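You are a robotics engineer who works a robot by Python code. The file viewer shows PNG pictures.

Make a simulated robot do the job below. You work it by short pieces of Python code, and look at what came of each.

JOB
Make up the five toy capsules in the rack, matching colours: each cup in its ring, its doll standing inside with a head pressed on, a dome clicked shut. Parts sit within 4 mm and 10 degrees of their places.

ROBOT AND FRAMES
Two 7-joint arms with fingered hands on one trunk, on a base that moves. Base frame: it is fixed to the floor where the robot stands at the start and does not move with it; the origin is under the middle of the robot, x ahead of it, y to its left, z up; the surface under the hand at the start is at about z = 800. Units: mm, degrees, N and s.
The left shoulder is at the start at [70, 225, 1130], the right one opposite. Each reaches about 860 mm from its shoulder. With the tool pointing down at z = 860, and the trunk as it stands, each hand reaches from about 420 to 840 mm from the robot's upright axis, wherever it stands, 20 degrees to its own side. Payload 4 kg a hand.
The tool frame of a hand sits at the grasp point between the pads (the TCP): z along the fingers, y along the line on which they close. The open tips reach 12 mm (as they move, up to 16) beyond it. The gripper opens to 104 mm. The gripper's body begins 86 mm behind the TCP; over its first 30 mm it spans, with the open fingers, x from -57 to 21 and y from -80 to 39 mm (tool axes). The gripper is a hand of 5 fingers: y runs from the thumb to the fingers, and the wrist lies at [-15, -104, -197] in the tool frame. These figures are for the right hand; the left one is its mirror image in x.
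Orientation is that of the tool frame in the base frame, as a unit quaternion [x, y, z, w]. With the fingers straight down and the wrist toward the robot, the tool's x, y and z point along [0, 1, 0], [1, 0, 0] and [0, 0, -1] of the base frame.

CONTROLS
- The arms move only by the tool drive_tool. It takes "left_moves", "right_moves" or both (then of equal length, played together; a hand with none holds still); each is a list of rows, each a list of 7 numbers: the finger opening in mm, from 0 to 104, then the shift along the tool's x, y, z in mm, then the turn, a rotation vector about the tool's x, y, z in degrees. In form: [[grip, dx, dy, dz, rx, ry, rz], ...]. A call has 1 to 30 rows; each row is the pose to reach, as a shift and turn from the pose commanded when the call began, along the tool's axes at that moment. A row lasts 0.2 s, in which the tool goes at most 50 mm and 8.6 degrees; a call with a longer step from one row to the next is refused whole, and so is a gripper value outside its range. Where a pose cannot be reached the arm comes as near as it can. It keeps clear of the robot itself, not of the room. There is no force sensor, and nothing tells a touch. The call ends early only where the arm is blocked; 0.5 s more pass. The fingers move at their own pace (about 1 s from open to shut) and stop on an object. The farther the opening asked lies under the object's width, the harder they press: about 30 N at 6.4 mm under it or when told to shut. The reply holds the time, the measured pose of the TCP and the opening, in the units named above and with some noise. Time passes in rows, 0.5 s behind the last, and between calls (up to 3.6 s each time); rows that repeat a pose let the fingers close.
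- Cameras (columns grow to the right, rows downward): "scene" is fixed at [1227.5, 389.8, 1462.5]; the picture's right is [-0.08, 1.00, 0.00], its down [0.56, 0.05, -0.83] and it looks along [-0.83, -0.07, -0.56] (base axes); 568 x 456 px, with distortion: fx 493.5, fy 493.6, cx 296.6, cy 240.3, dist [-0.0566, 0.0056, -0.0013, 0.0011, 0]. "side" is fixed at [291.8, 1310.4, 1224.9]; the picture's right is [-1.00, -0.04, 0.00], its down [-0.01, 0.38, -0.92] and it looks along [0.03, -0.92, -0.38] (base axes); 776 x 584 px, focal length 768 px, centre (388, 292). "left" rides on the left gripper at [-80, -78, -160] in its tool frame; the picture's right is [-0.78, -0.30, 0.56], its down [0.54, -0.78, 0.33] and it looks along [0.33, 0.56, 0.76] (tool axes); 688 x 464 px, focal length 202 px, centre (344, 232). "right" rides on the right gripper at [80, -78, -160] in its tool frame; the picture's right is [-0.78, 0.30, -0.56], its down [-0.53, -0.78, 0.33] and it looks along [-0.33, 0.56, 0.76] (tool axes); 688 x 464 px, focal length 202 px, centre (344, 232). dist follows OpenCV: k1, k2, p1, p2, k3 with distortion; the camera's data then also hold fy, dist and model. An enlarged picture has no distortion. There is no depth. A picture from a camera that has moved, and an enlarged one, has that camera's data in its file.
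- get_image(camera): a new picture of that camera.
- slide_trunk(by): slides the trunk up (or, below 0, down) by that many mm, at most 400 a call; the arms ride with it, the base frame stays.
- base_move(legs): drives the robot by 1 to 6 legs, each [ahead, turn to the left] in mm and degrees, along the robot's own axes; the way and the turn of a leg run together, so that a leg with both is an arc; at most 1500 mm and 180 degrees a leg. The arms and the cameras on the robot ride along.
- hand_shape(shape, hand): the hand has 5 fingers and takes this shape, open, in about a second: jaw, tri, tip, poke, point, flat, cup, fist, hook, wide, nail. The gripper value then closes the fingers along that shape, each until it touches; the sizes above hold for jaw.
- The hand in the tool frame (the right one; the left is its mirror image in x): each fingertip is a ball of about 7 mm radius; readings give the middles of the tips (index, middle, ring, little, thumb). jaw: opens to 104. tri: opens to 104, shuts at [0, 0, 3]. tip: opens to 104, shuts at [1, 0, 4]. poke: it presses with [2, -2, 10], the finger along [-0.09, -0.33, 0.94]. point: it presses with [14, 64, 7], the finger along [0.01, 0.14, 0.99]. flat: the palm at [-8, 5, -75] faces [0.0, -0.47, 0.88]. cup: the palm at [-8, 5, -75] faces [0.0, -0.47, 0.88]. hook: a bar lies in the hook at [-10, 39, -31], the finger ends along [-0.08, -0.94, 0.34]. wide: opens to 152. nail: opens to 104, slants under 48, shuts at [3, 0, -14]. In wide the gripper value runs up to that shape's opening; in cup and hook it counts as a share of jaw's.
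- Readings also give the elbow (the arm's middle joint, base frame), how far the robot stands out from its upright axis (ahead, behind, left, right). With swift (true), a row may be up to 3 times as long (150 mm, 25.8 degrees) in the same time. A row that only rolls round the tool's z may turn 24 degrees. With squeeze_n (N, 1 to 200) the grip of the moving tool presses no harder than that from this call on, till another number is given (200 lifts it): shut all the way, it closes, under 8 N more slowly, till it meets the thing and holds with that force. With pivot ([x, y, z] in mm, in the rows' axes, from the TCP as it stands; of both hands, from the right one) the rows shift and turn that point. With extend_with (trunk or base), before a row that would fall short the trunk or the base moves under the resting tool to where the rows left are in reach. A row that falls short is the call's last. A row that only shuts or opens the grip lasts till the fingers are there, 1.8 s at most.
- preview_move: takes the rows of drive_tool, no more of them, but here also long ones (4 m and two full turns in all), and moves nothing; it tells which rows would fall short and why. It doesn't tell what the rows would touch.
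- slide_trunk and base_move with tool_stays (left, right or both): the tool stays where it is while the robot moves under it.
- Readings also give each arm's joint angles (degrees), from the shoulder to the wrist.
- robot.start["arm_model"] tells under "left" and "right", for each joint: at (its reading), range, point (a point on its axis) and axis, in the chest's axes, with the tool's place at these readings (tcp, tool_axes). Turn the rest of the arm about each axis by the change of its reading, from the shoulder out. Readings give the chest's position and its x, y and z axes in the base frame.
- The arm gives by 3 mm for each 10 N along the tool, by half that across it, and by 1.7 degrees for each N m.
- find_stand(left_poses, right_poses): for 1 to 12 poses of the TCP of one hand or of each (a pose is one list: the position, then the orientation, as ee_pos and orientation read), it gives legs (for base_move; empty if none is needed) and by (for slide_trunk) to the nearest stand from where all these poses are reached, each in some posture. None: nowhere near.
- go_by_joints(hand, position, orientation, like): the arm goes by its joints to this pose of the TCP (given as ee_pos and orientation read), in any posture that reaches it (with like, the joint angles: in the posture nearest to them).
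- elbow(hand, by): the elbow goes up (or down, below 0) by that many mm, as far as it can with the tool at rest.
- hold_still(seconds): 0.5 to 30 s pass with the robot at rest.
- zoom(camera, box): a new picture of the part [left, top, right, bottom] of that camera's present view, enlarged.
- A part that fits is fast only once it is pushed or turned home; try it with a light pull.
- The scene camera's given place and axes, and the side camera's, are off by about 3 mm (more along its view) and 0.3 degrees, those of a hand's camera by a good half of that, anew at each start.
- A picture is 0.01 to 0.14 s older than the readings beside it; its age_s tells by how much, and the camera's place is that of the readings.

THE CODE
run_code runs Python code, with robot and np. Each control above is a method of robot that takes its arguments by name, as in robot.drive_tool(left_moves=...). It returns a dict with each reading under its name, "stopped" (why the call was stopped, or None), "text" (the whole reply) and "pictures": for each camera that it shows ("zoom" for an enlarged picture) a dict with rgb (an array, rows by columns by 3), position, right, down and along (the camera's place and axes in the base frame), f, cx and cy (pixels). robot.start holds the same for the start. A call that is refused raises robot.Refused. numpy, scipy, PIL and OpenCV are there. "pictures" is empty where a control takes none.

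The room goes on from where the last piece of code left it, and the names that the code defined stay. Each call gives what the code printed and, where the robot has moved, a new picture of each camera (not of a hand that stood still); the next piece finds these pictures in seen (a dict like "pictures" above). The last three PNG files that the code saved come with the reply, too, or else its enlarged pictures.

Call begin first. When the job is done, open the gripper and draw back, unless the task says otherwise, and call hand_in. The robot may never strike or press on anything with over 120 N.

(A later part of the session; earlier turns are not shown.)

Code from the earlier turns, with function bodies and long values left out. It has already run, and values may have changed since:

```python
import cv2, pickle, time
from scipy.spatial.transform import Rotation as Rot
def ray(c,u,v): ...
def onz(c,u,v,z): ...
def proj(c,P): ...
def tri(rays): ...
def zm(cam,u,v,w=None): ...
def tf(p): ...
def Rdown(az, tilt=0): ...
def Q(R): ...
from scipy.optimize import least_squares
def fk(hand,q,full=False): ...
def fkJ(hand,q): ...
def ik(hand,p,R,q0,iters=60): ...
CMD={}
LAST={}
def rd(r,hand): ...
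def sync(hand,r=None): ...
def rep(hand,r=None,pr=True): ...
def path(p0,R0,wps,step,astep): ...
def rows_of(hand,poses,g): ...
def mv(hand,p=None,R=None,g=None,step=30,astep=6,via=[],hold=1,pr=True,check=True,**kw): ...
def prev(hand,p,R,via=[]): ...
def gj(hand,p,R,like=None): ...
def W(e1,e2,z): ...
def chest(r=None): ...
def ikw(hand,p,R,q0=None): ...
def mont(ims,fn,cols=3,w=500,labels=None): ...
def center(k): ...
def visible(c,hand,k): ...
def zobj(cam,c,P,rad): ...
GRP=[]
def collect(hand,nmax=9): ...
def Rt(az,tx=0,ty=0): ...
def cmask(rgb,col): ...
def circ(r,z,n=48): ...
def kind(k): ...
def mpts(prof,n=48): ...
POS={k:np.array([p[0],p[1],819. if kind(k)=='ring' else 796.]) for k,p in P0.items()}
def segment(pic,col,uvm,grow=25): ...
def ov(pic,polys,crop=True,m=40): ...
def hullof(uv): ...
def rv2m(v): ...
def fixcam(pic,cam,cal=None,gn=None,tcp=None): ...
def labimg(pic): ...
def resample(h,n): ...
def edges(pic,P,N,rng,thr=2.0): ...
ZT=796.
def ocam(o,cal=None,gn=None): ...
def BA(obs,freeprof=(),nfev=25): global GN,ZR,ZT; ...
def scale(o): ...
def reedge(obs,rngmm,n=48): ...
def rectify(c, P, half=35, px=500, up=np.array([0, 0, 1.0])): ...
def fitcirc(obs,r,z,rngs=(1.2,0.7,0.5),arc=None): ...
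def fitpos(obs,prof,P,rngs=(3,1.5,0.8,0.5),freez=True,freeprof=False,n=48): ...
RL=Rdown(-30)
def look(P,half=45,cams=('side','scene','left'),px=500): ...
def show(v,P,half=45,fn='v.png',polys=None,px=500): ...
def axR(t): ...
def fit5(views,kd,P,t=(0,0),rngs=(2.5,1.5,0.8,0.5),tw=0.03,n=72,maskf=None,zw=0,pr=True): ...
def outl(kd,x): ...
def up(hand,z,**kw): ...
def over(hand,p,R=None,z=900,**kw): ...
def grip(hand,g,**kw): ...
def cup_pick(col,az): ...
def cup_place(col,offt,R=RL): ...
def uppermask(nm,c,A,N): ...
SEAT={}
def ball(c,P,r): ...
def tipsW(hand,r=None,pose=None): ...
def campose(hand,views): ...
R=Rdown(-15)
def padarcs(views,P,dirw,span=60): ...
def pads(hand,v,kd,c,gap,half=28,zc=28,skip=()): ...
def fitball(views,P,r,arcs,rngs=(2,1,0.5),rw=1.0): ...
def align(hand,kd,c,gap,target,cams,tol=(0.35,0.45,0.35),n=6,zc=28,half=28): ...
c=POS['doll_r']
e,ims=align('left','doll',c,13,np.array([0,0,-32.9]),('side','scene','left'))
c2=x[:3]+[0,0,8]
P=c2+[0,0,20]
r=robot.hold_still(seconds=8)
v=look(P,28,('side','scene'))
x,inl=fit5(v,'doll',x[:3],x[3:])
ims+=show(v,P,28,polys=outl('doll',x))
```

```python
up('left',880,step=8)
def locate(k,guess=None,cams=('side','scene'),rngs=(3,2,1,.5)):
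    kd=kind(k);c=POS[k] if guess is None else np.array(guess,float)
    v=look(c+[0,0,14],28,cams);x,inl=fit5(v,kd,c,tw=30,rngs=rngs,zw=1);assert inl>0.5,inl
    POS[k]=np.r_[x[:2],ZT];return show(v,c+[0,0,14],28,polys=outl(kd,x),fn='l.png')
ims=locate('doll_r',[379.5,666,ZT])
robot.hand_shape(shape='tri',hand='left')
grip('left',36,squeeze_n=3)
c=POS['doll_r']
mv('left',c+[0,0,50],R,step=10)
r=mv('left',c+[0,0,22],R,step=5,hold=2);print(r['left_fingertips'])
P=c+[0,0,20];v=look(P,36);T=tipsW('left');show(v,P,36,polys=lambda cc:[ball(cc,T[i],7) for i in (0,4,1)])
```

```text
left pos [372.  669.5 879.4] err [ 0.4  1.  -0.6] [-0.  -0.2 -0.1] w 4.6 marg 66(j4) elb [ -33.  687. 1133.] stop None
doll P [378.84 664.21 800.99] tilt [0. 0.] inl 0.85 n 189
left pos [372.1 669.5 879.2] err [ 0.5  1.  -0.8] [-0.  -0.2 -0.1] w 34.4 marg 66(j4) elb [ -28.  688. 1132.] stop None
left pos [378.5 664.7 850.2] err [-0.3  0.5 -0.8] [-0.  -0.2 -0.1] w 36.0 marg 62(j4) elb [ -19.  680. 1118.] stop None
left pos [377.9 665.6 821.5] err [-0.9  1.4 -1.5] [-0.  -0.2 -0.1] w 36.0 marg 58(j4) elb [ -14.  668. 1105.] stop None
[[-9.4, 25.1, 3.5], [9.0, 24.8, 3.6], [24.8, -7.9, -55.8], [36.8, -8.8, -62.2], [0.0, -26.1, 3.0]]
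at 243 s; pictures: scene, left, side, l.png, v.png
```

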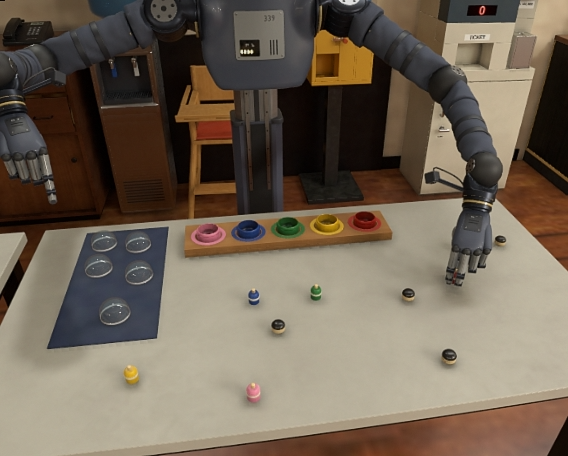

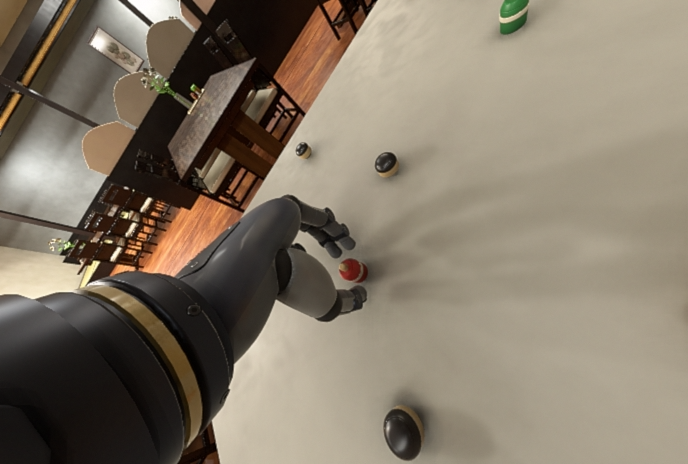

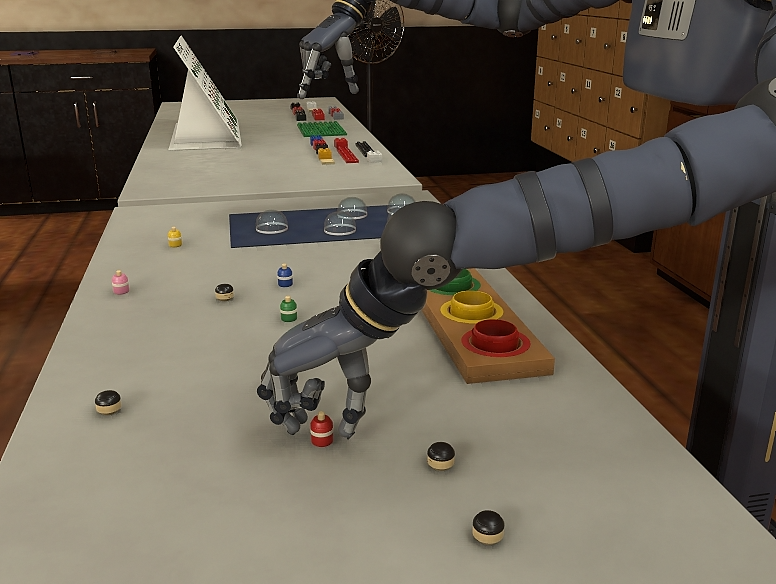

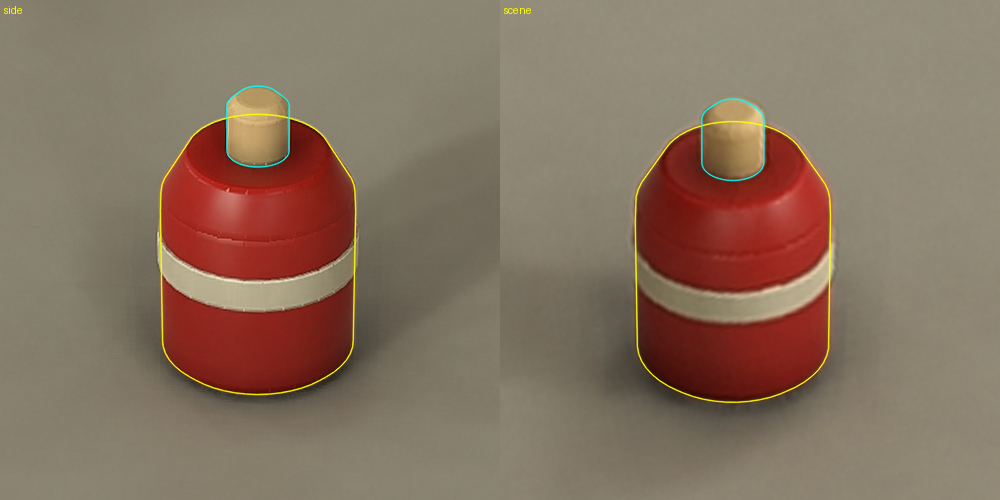

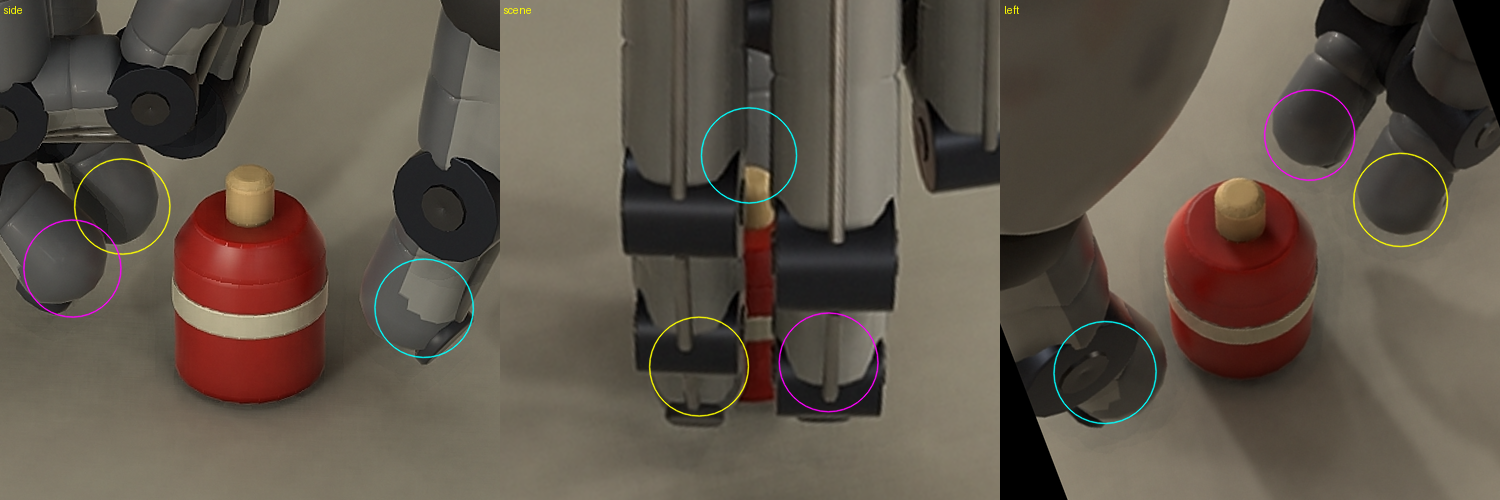

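```python
def pads3(hand,v,kd,c,gap,rad,half=36,zc=20,anchor=None):
    P=c+[0,0,zc];vr={k:rectify(v[k],P,half,600) for k in v}
    xl,inl=fit5({hand:v[hand]},kd,c,tw=30,pr=False,rngs=(3,1.5,.8,.5));d=xl[:3]-c
    assert np.abs(d).max()<4,d
    vr[hand]['position']=vr[hand]['position']-d
    Rr=CMD[hand][1];p=vr[hand]['position']-Rr@CAMT[hand];sx=1 if hand=='left' else -1
    out=[]
    for s,r0,b in [(1,6.6,PAD3[hand][0]),(1,6.6,PAD3[hand][1]),(-1,7.5,PAD3[hand][2])]:
        P0_=p+Rr@(np.array(b)+[0,s*gap/2,0]);arcs=padarcs(vr,P0_,Rr@[0,-s*0.7,0.7],55)
        for k in list(arcs):
            vd=(vr[k]['position']-P0_);vd/=np.linalg.norm(vd)
            if k!=hand and abs(vd@Rr[:,1])>0.68: arcs.pop(k)
        x,e=fitball(vr,P0_,r0,arcs,rngs=(1.8,1,0.5));out.append(x)
    a,m,b=[Rr.T@(o[:3]-c) for o in out]
    dy=np.sqrt((rad+6.6)**2-((a[0]-m[0])/2)**2)
    mid=np.array([(a[0]+m[0])/4+b[0]/2,((a[1]+m[1])/2-dy+b[1]+rad+7.5)/2,(a[2]+m[2])/4+b[2]/2])
    print('d',d.round(1),'inl %.2f'%inl,'idx',a.round(1),'mid',m.round(1),'thb',b.round(1),'tool',*[(Rr.T@(o[:3]-p)).round(1) for o in out],'=>',mid.round(2))
    return mid,[ov(cc,[ball(cc,o[:3],o[3]) for o in out],crop=False) for cc in vr.values()]
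CAMT={}
for h in ['left','right']:
    L=[Rot.from_quat(G['r'][h+'_orientation']).as_matrix().T@(fixcam(G['c'],h)['position']-G['r'][h+'_ee_pos']) for G in GRP if G['hand']==h]
    CAMT[h]=np.mean(L,0);print(h,CAMT[h],np.std(L,0))
PAD3={'left':[(-9,8.0,3.3),(8.6,8.0,3.3),(-0.2,-6.3,2.5)]}
def align3(hand,kd,c,gap,rad,zt,cams,tol=(0.6,0.6,0.5),n=4,half=36):
    for i in range(n):
        v=look(c+[0,0,zt],half,cams);mid,ims=pads3(hand,v,kd,c,gap,rad,half,zt);e=mid-[0,0,-zt]
        if (np.abs(e)<tol).all() or i==n-1: break
        assert np.abs(e).max()<4.5,e
        mv(hand,CMD[hand][0]-CMD[hand][1]@e*(1 if i==0 else 0.8),step=2,hold=1,pr=False)
    return e,ims
e,ims=align3('left','doll',c,36,11,18.8,('side','left'));print(e);mont(ims,'v.png',2,600)
```

```text
left [ -81.537  -79.406 -164.307] [0.639 0.872 0.822]
right [  78.292  -76.98  -160.009] [0.759 0.949 0.418]
d [-0.5  1.2  0.4] inl 0.84 idx [ -8.8  25.5 -17.6] mid [  9.2  25.9 -17.8] thb [  0.  -25.2 -18.3] tool [-9.1 27.3  2.3] [ 8.9 27.7  2.1] [ -0.3 -23.4   1.6] => [  0.11   1.93 -17.98]
d [-0.7 -0.2  1.3] inl 0.86 idx [ -8.2  23.6 -18.3] mid [  9.9  23.9 -18.5] thb [  0.8 -27.2 -19. ] tool [-8.8 27.2  2.3] [ 9.2 27.6  2.1] [  0.1 -23.5   1.6] => [  0.83  -0.01 -18.72]
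d [-0.2 -0.3 -0. ] inl 0.84 idx [ -9.   23.8 -18.4] mid [  9.   24.1 -18.5] thb [ -0.2 -27.  -19.1] tool [-9.3 26.9  2.3] [ 8.7 27.3  2.1] [ -0.5 -23.8   1.5] => [ -0.12   0.19 -18.8 ]
[-0.115  0.186  0.003]
at 244 s; pictures: scene, side, v.png
```

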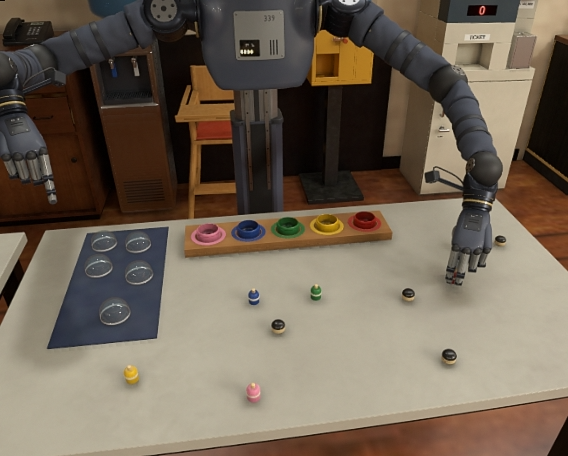

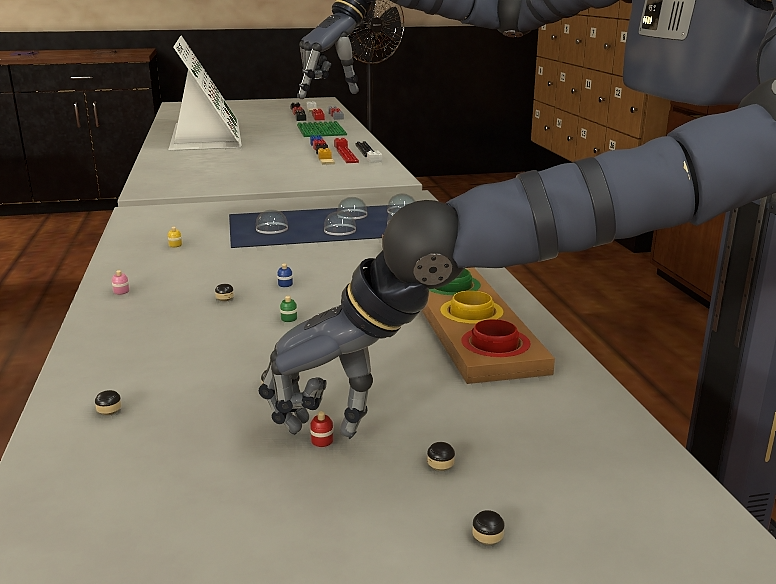

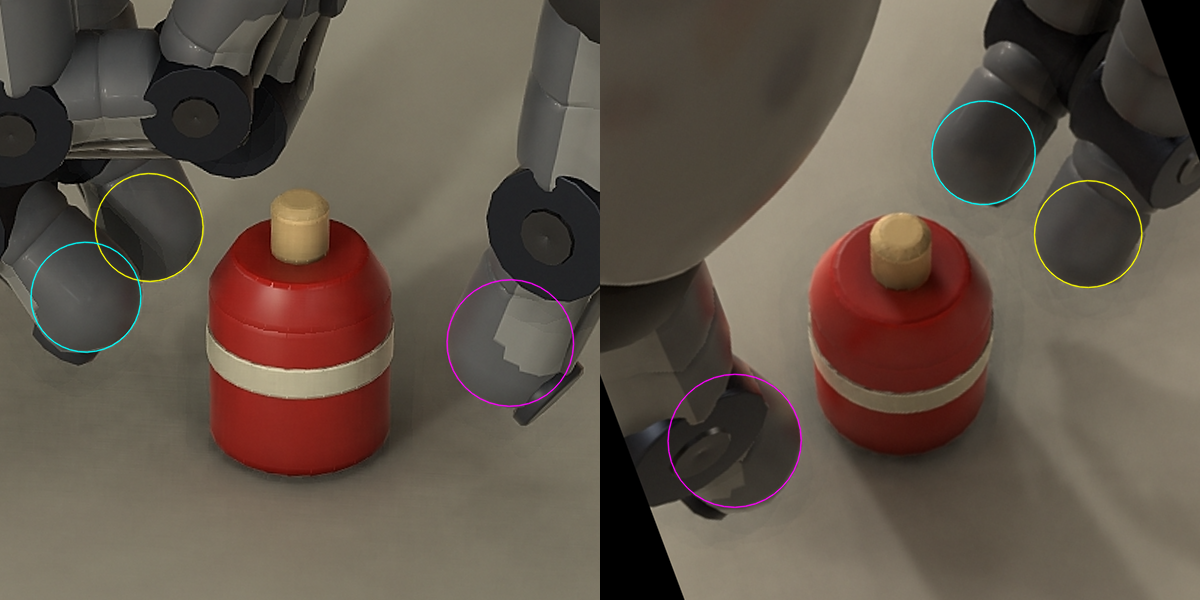

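```python
PAD3={'left':[(-9.1,9.1,2.3),(8.9,9.5,2.1),(-0.3,-5.6,1.6)]}
def fitm(v,kd,P,t=(0,0),hand='left',**kw):
    # fixed cameras fix the place; the hand camera (whose reported place is noisy) is shifted to agree, and helps with the tilt
    fx={k:v[k] for k in v if k in('side','scene')}
    x,inl=fit5(fx,kd,P,t,pr=False,**kw)
    if hand in v:
        for it in range(2):
            xl,il=fit5({hand:v[hand]},kd,x[:3],x[3:],pr=False,tw=30 if it==0 else 1.0,rngs=(3,1.5,.8,.5) if it==0 else (0.8,.5))
            v[hand]=dict(v[hand]);v[hand]['position']=v[hand]['position']-(xl[:3]-x[:3])
        xh,ih=fit5({hand:v[hand]},kd,x[:3],x[3:],pr=False,rngs=(0.8,.5));print('  handcam tilt',xh[3:].round(1),'inl %.2f'%ih)
    print(kd,'P',x[:3].round(2),'tilt',x[3:].round(1),'inl %.2f'%inl)
    return x,inl
r=grip('left',0,squeeze_n=3);r=robot.hold_still(seconds=1);LAST['r']=r;print(r['left_width'],r['left_fingertips'])
P=c+[0,0,20];v=look(P,36);x,inl=fitm(v,'doll',c);ims=show(v,P,36,polys=outl('doll',x))
r=mv('left',CMD['left'][0]+[0,0,3],step=2,hold=2)
v=look(P,36);x,inl=fitm(v,'doll',x[:3]+[0,0,3],x[3:]);ims+=show(v,P,36,polys=outl('doll',x))
r=robot.hold_still(seconds=15);LAST['r']=r;print(r['left_width'],r['left_fingertips'])
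v=look(P,36);x,inl=fitm(v,'doll',x[:3],x[3:]);ims+=show(v,P,36,polys=outl('doll',x))
mont(ims,'v.png',3,450)
```

```text
left pos [375.6 663.7 822.6] err [-1.2 -0.3 -1.3] [-0.  -0.2 -0.1] w 13.2 marg 58(j4) elb [ -17.  670. 1105.] stop None
15.4 [[-9.4, 11.7, 4.8], [7.9, 15.2, 3.8], [23.9, -5.8, -60.2], [35.9, -7.1, -66.6], [0.0, -16.3, 3.7]]
  handcam tilt [0.8 1.9] inl 0.73
doll P [376.93 666.3  801.49] tilt [1.  2.1] inl 0.61
left pos [375.  664.7 826.1] err [-1.8  0.7 -0.8] [-0.  -0.2 -0.1] w 15.4 marg 59(j4) elb [ -18.  670. 1104.] stop None
  handcam tilt [0.7 2.3] inl 0.76
doll P [377.12 666.17 804.72] tilt [0.8 2.1] inl 0.60
13.7 [[-9.4, 11.7, 4.8], [7.9, 15.2, 3.8], [23.9, -5.8, -60.2], [35.9, -7.1, -66.6], [0.0, -16.3, 3.7]]
  handcam tilt [0.2 0.5] inl 0.74
doll P [377.78 665.94 804.22] tilt [0.6 0.4] inl 0.60
at 262 s; pictures: scene, left, side, v.png
```

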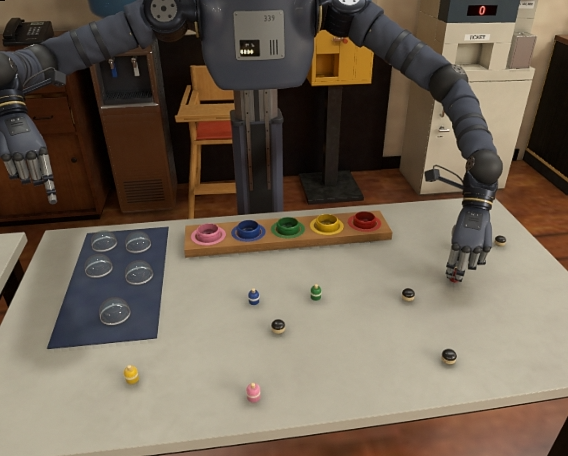

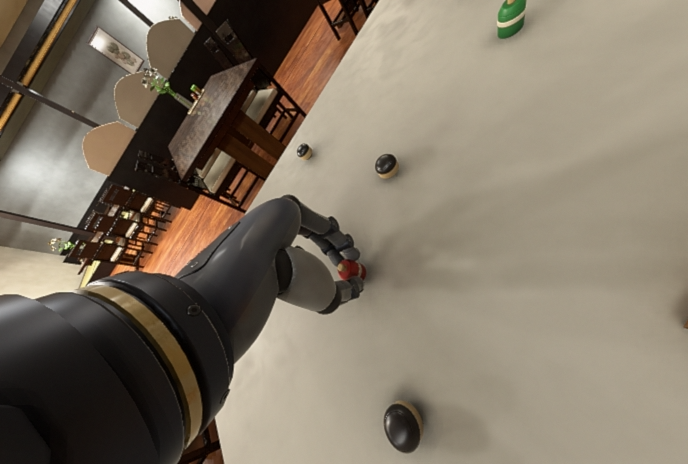

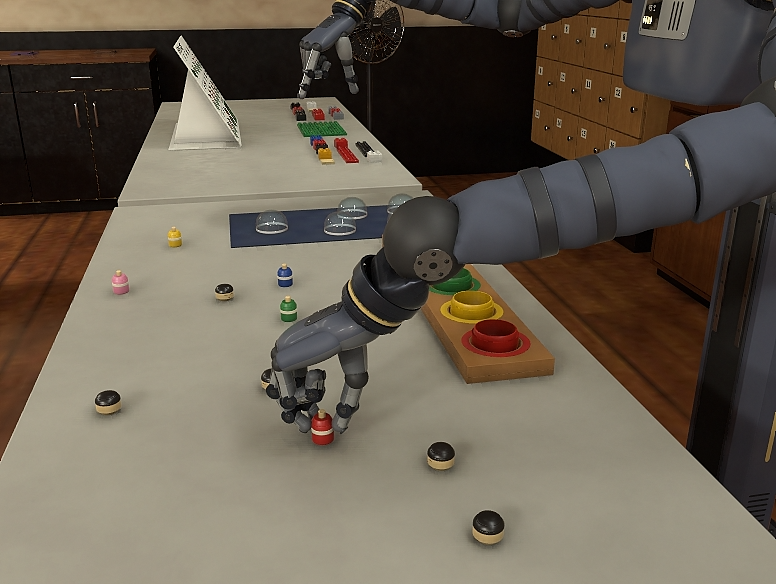

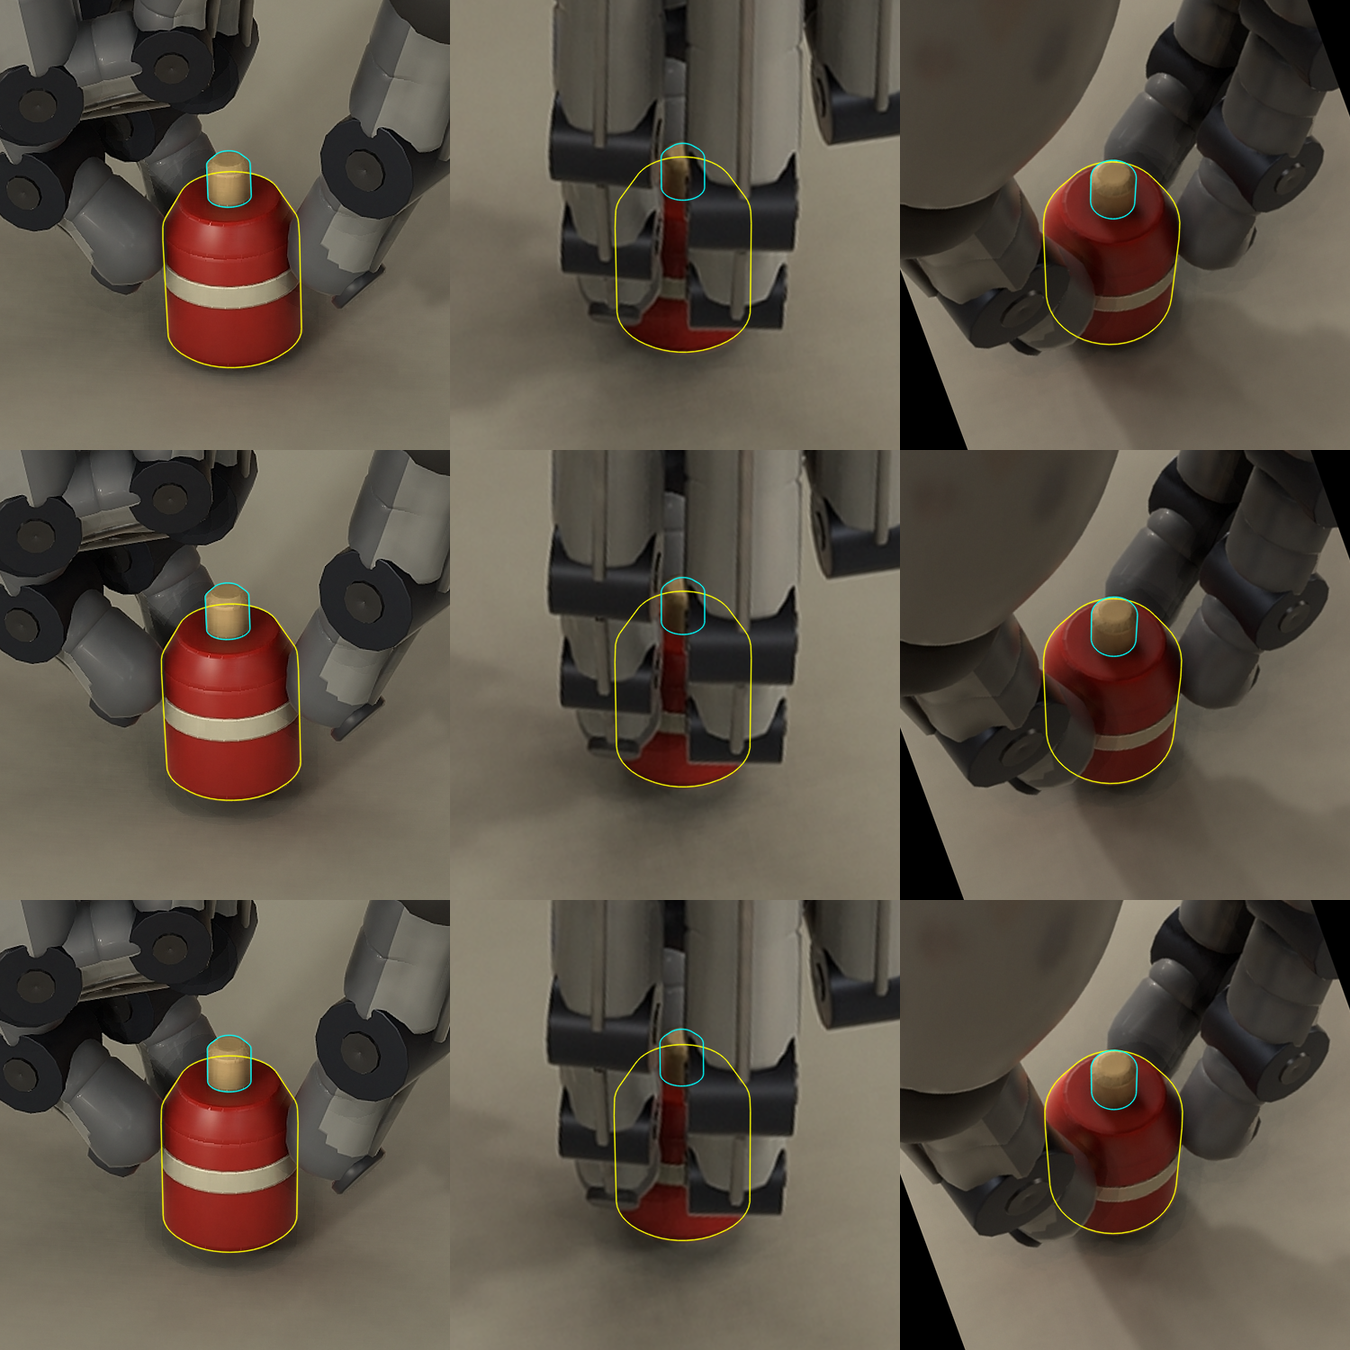

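```python
x0=x.copy()
r=grip('left',24,squeeze_n=3);r=robot.hold_still(seconds=0.5);LAST['r']=r;print(r['left_width'],r['left_fingertips'])
v=look(P,36);x,inl=fitm(v,'doll',np.r_[x[:2],ZT]);ims=show(v,P,36,polys=outl('doll',x));print('shift',x[:3]-x0[:3])
POS['doll_r']=np.r_[x[:2],ZT]
```

```text
left pos [375.  664.6 826.1] err [-1.8  0.6 -0.8] [-0.  -0.2 -0.1] w 23.5 marg 59(j4) elb [ -18.  670. 1104.] stop None
23.4 [[-9.4, 19.2, 3.3], [8.6, 18.0, 4.0], [24.0, -6.7, -54.1], [37.0, -8.0, -62.4], [-0.3, -19.9, 3.2]]
  handcam tilt [-0.5  0.8] inl 0.78
doll P [377.55 665.39 800.95] tilt [-0.  -0.1] inl 0.69
shift [-0.225 -0.554 -3.272]
at 264 s; pictures: scene, left, side, v.png
```

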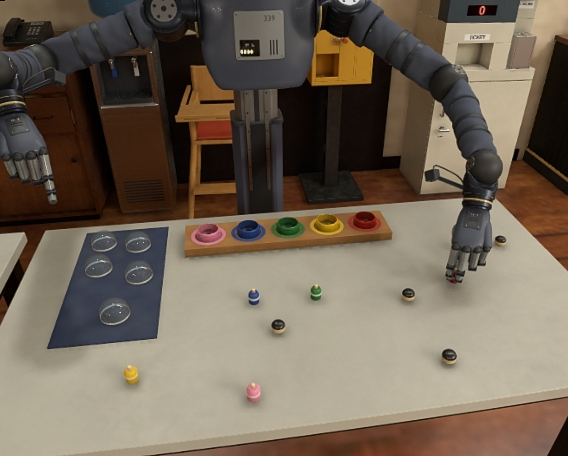

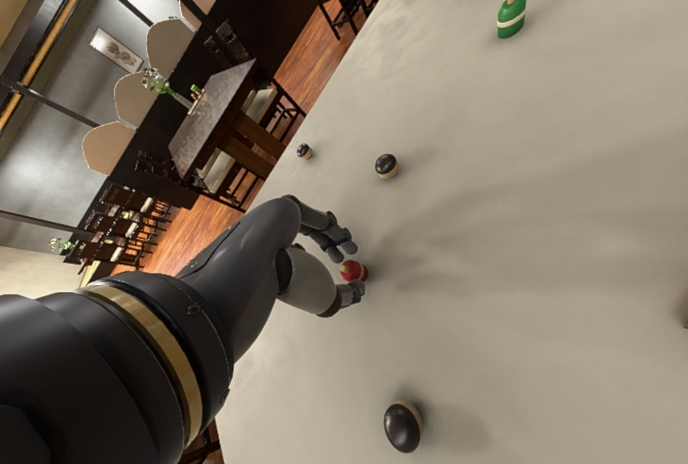

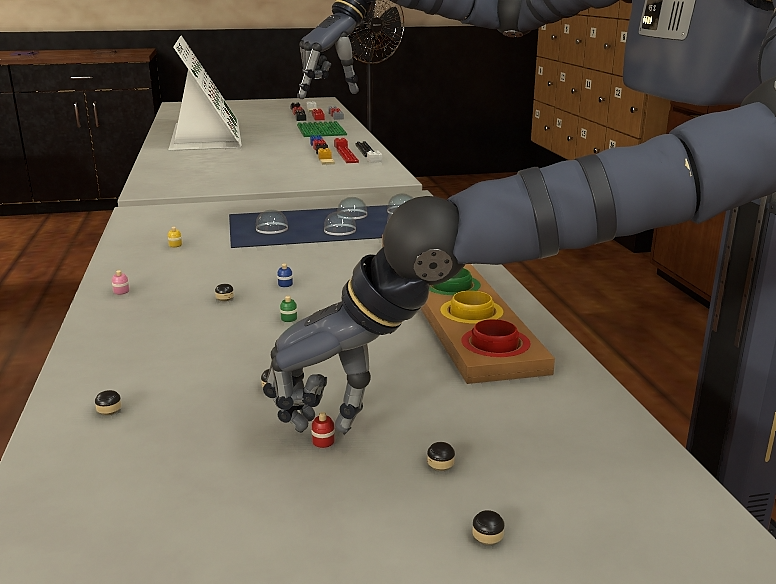

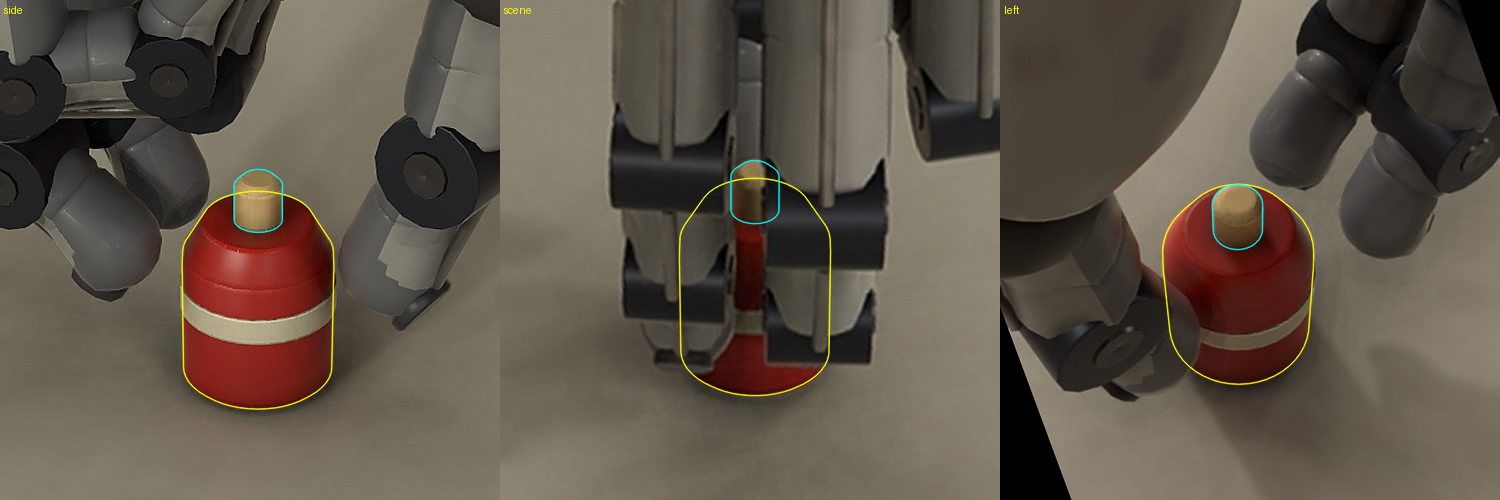

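```python
c=POS['doll_r']
mv('left',CMD['left'][0]+[0,0,-2.3],step=2,hold=1)
v=look(P,36,('side','left'));mid,ims=pads3('left',v,'doll',c,24,11)
r=grip('left',0,squeeze_n=3);robot.hold_still(seconds=1)
r=mv('left',CMD['left'][0]+[0,0,6],step=2,hold=2)
v=look(P,36);x,inl=fitm(v,'doll',c+[0,0,6]);show(v,P,36,polys=outl('doll',x))
offt=CMD['left'][1].T@(CMD['left'][0]-x[:3]);print(offt)
assert inl>0.4 and np.abs(x[3:]).max()<4
T=SEAT['r']+[0,0,34]
over('left',T+RL@offt,RL,z=885,step=20,hold=2)
P=T+[0,0,8];v=look(P,42);x,inl=fitm(v,'doll',T);print('err',x[:3]-T);show(v,P,42,polys=outl('doll',x))
```

```text
left pos [376.9 664.3 823.9] err [ 0.1  0.3 -0.7] [-0.  -0.2 -0.1] w 23.4 marg 58(j4) elb [ -20.  671. 1106.] stop None
d [-0.7  1.2 -0.9] inl 0.79 idx [-10.6  19.6 -19.7] mid [  7.6  19.4 -19.9] thb [ -1.9 -19.4 -20.7] tool [-9.2 21.2  2.7] [ 9.  21.   2.5] [ -0.5 -17.8   1.7] => [ -1.68   1.8  -20.23]
left pos [376.8 664.3 823.9] err [ 0.   0.3 -0.7] [-0.  -0.2 -0.1] w 16.8 marg 58(j4) elb [ -20.  671. 1106.] stop None
left pos [377.1 664.2 829.8] err [ 0.3  0.2 -0.8] [-0.  -0.2 -0.1] w 14.4 marg 59(j4) elb [ -18.  674. 1115.] stop None
  handcam tilt [-0.5  0.3] inl 0.74
doll P [378.46 665.31 806.92] tilt [-0.6  0.7] inl 0.64
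[ -1.75   -1.282 -23.667]
left pos [191.1 477.4 864.8] err [ 0.3  0.1 -2. ] [ 0.1 -0.1  0. ] w 15.0 marg 23(j4) elb [-134.  720. 1150.] stop None
  handcam tilt [-2.  1.] inl 0.72
doll P [192.92 478.75 842.1 ] tilt [-1.9  1.3] inl 0.63
err [ 0.123  0.602 -0.994]
at 272 s; pictures: scene, left, side, v.png
```

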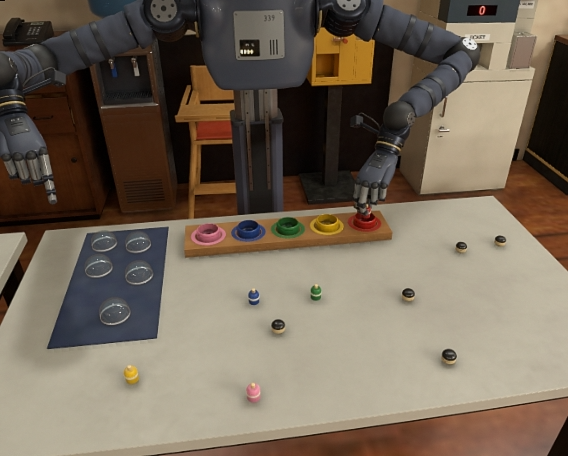

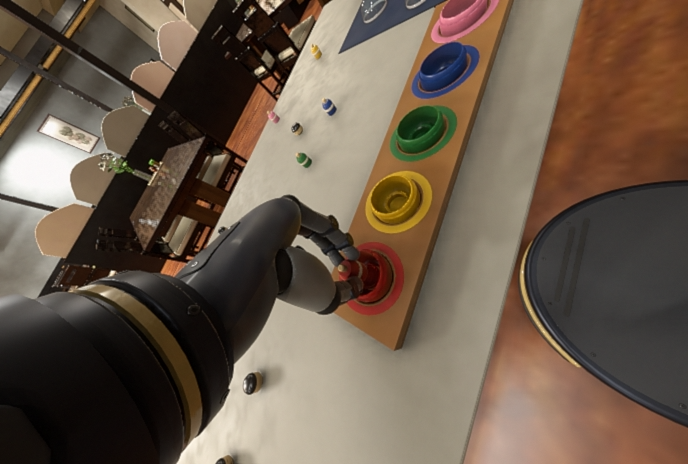

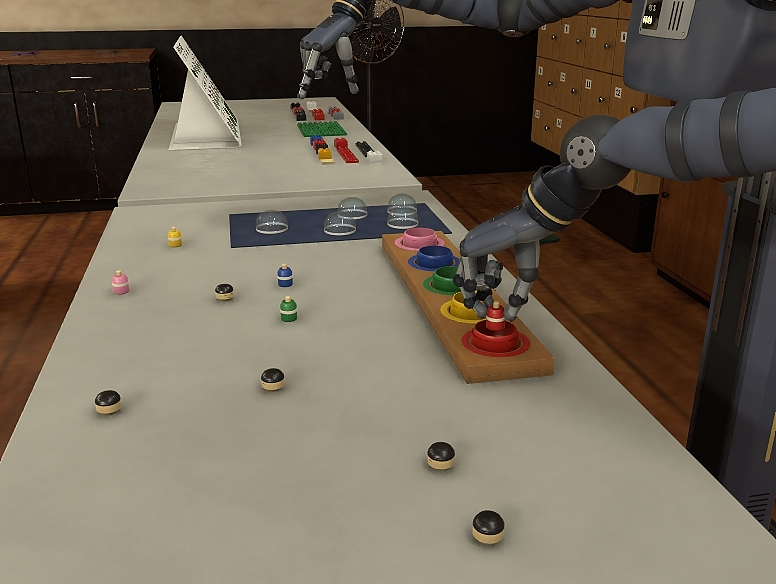

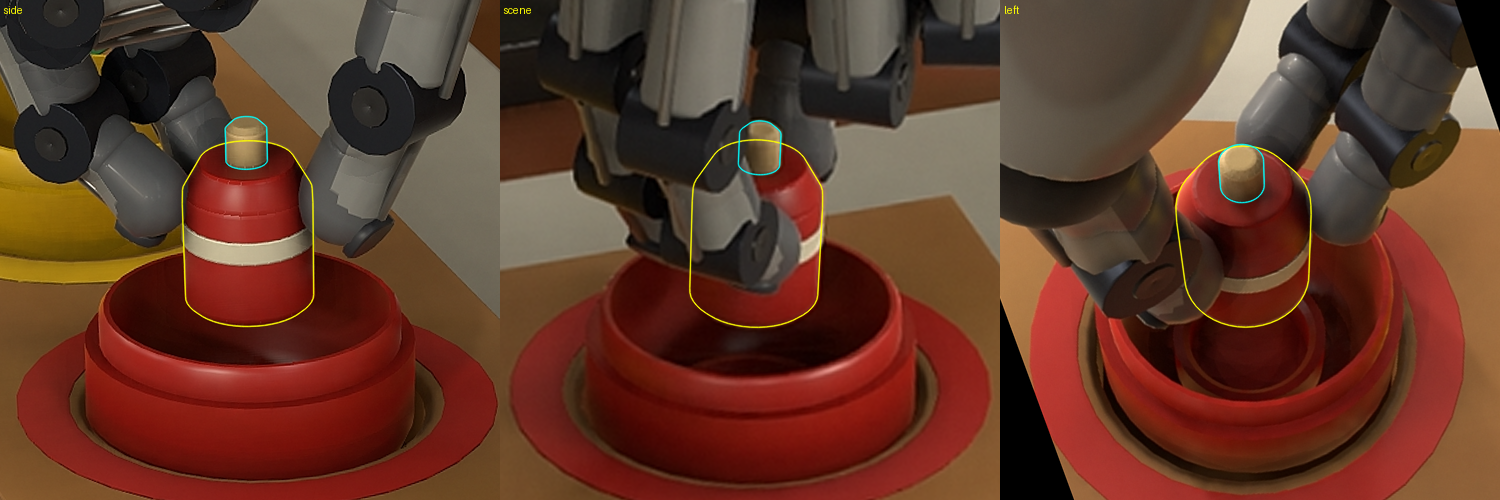

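```python
def cupmask(S):
    def f(nm,c,A,N):
        h=hullof(proj(c,mpts([(28,12),(28,26),(24.7,32)])+S));o=proj(c,circ(23.2,32)+S).astype(np.float32);far=hullof(proj(c,mpts([(23.2,32),(23.2,70)])+S))
        return np.array([not(cv2.pointPolygonTest(h,tuple(map(float,a)),False)>0 and cv2.pointPolygonTest(far,tuple(map(float,a)),False)<0) for a in A])
    return f
def servo(hand,x,T,tilt=True,gain=1,step=3,**kw):
    p,Rr=CMD[hand];dR=axR(-x[3:]*gain) if tilt else np.eye(3)
    return mv(hand,x[:3]+(T-x[:3])*gain+dR@(p-x[:3]),dR@Rr,step=step,astep=1,hold=1,**kw)
S=SEAT['r'];T=S+[0,0,24]
servo('left',x,T)
P=S+[0,0,36];v=look(P,42);x,inl=fit5({k:v[k] for k in('side','scene')},'doll',T,maskf=cupmask(S));print('err',x[:3]-T);ims=show(v,P,42,polys=outl('doll',x))
T=S+[0,0,20.5];servo('left',x,T,tilt=False)
v=look(P,42);x,inl=fit5({k:v[k] for k in('side','scene')},'doll',T,x[3:],maskf=cupmask(S));print('err',x[:3]-T);ims+=show(v,P,42,polys=outl('doll',x))
mont(ims,'v.png',3,500)
```

```text
left pos [188.8 476.  857. ] err [-1.3  0.1 -0.6] [-0.2 -0.2  0.2] w 14.9 marg 22(j4) elb [-135.  713. 1143.] stop None
doll P [192.6  477.44 833.89] tilt [0.1 0.4] inl 0.53 n 173
err [-0.203 -0.71   0.799]
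left pos [190.9 477.9 853.6] err [0.6 1.3 0.3] [-0.2 -0.2  0.2] w 14.9 marg 22(j4) elb [-134.  715. 1141.] stop None
doll P [191.67 478.55 830.41] tilt [0.1 0.4] inl 0.55 n 147
err [-1.133  0.402  0.817]
at 274 s; pictures: scene, left, side, v.png
```

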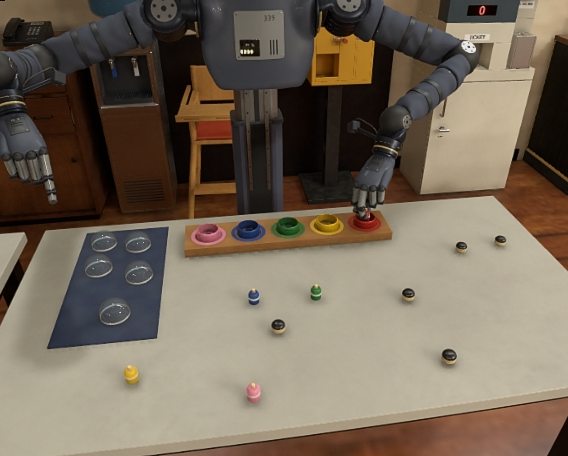

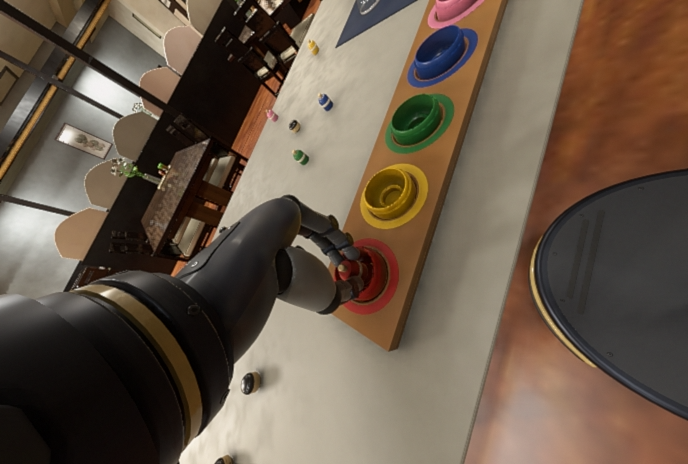

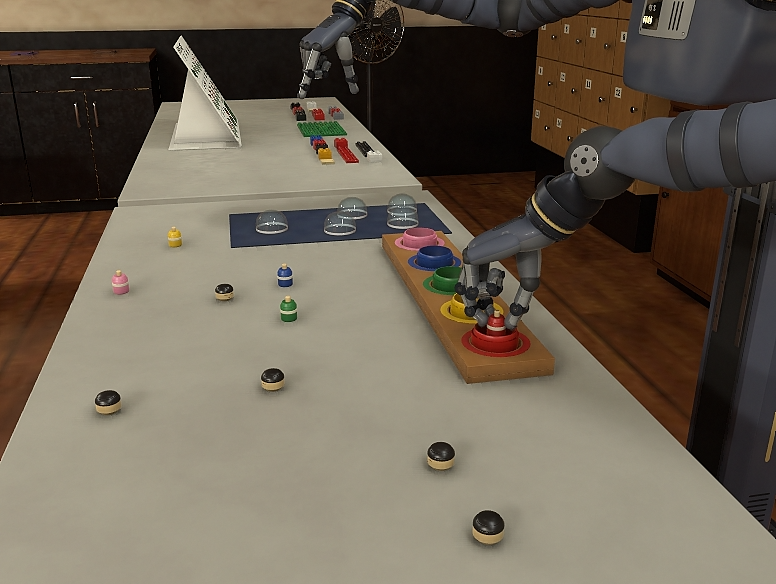

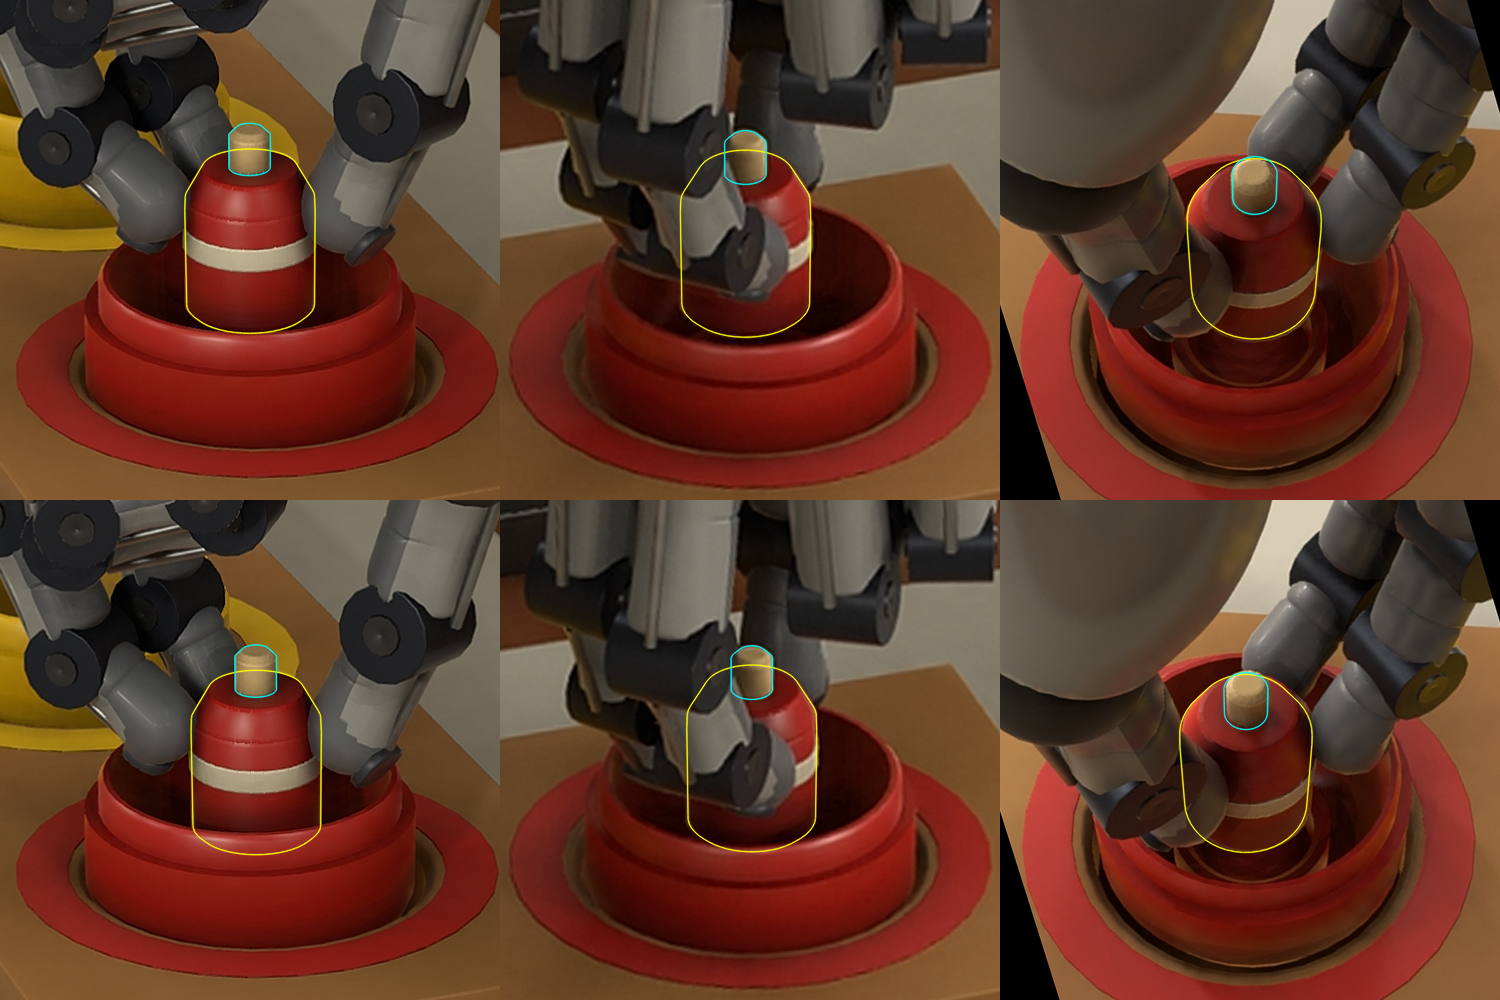

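```python
def fixed(v): return {k:v[k] for k in('side','scene')}
T=S+[0,0,19.8]
for i in range(5):
    servo('left',x,T,tilt=False,gain=0.9,pr=False)
    v=look(P,42,('side','scene'));x,inl=fit5(v,'doll',T,x[3:],maskf=cupmask(S));e=x[:3]-T;print('err',e)
    if np.hypot(*e[:2])<0.55 and abs(e[2])<0.9: break
else: raise RuntimeError('not centred')
ims=show(v,P,42,polys=outl('doll',x))
r=grip('left',23.5,squeeze_n=3)
v=look(P,42,('side','scene'));ims+=show(v,P,42)
mv('left',CMD['left'][0]+[0,0,45],RL,step=8)
P=S+[0,0,25];v=look(P,42);x,inl=fit5(fixed(v),'doll',S+[0,0,3],maskf=cupmask(S),tw=0.3);print(x[:3]-S);ims+=show(v,P,42,polys=outl('doll',x))
mont(ims,'v.png',4,390)
```

```text
doll P [193.01 478.59 829.  ] tilt [0.1 0.4] inl 0.59 n 141
err [0.212 0.437 0.105]
left pos [191.3 476.6 852.8] err [-0.   0.4  0.8] [-0.2 -0.2  0.2] w 23.8 marg 23(j4) elb [-132.  720. 1139.] stop None
left pos [191.8 476.9 897. ] err [0.5 0.7 0. ] [ 0.3 -0.1  0.3] w 23.2 marg 19(j4) elb [-136.  721. 1163.] stop None
doll P [192.18 477.98 813.09] tilt [0.2 0.1] inl 0.79 n 105
[-0.615 -0.175  3.994]
at 278 s; pictures: scene, left, side, v.png
```

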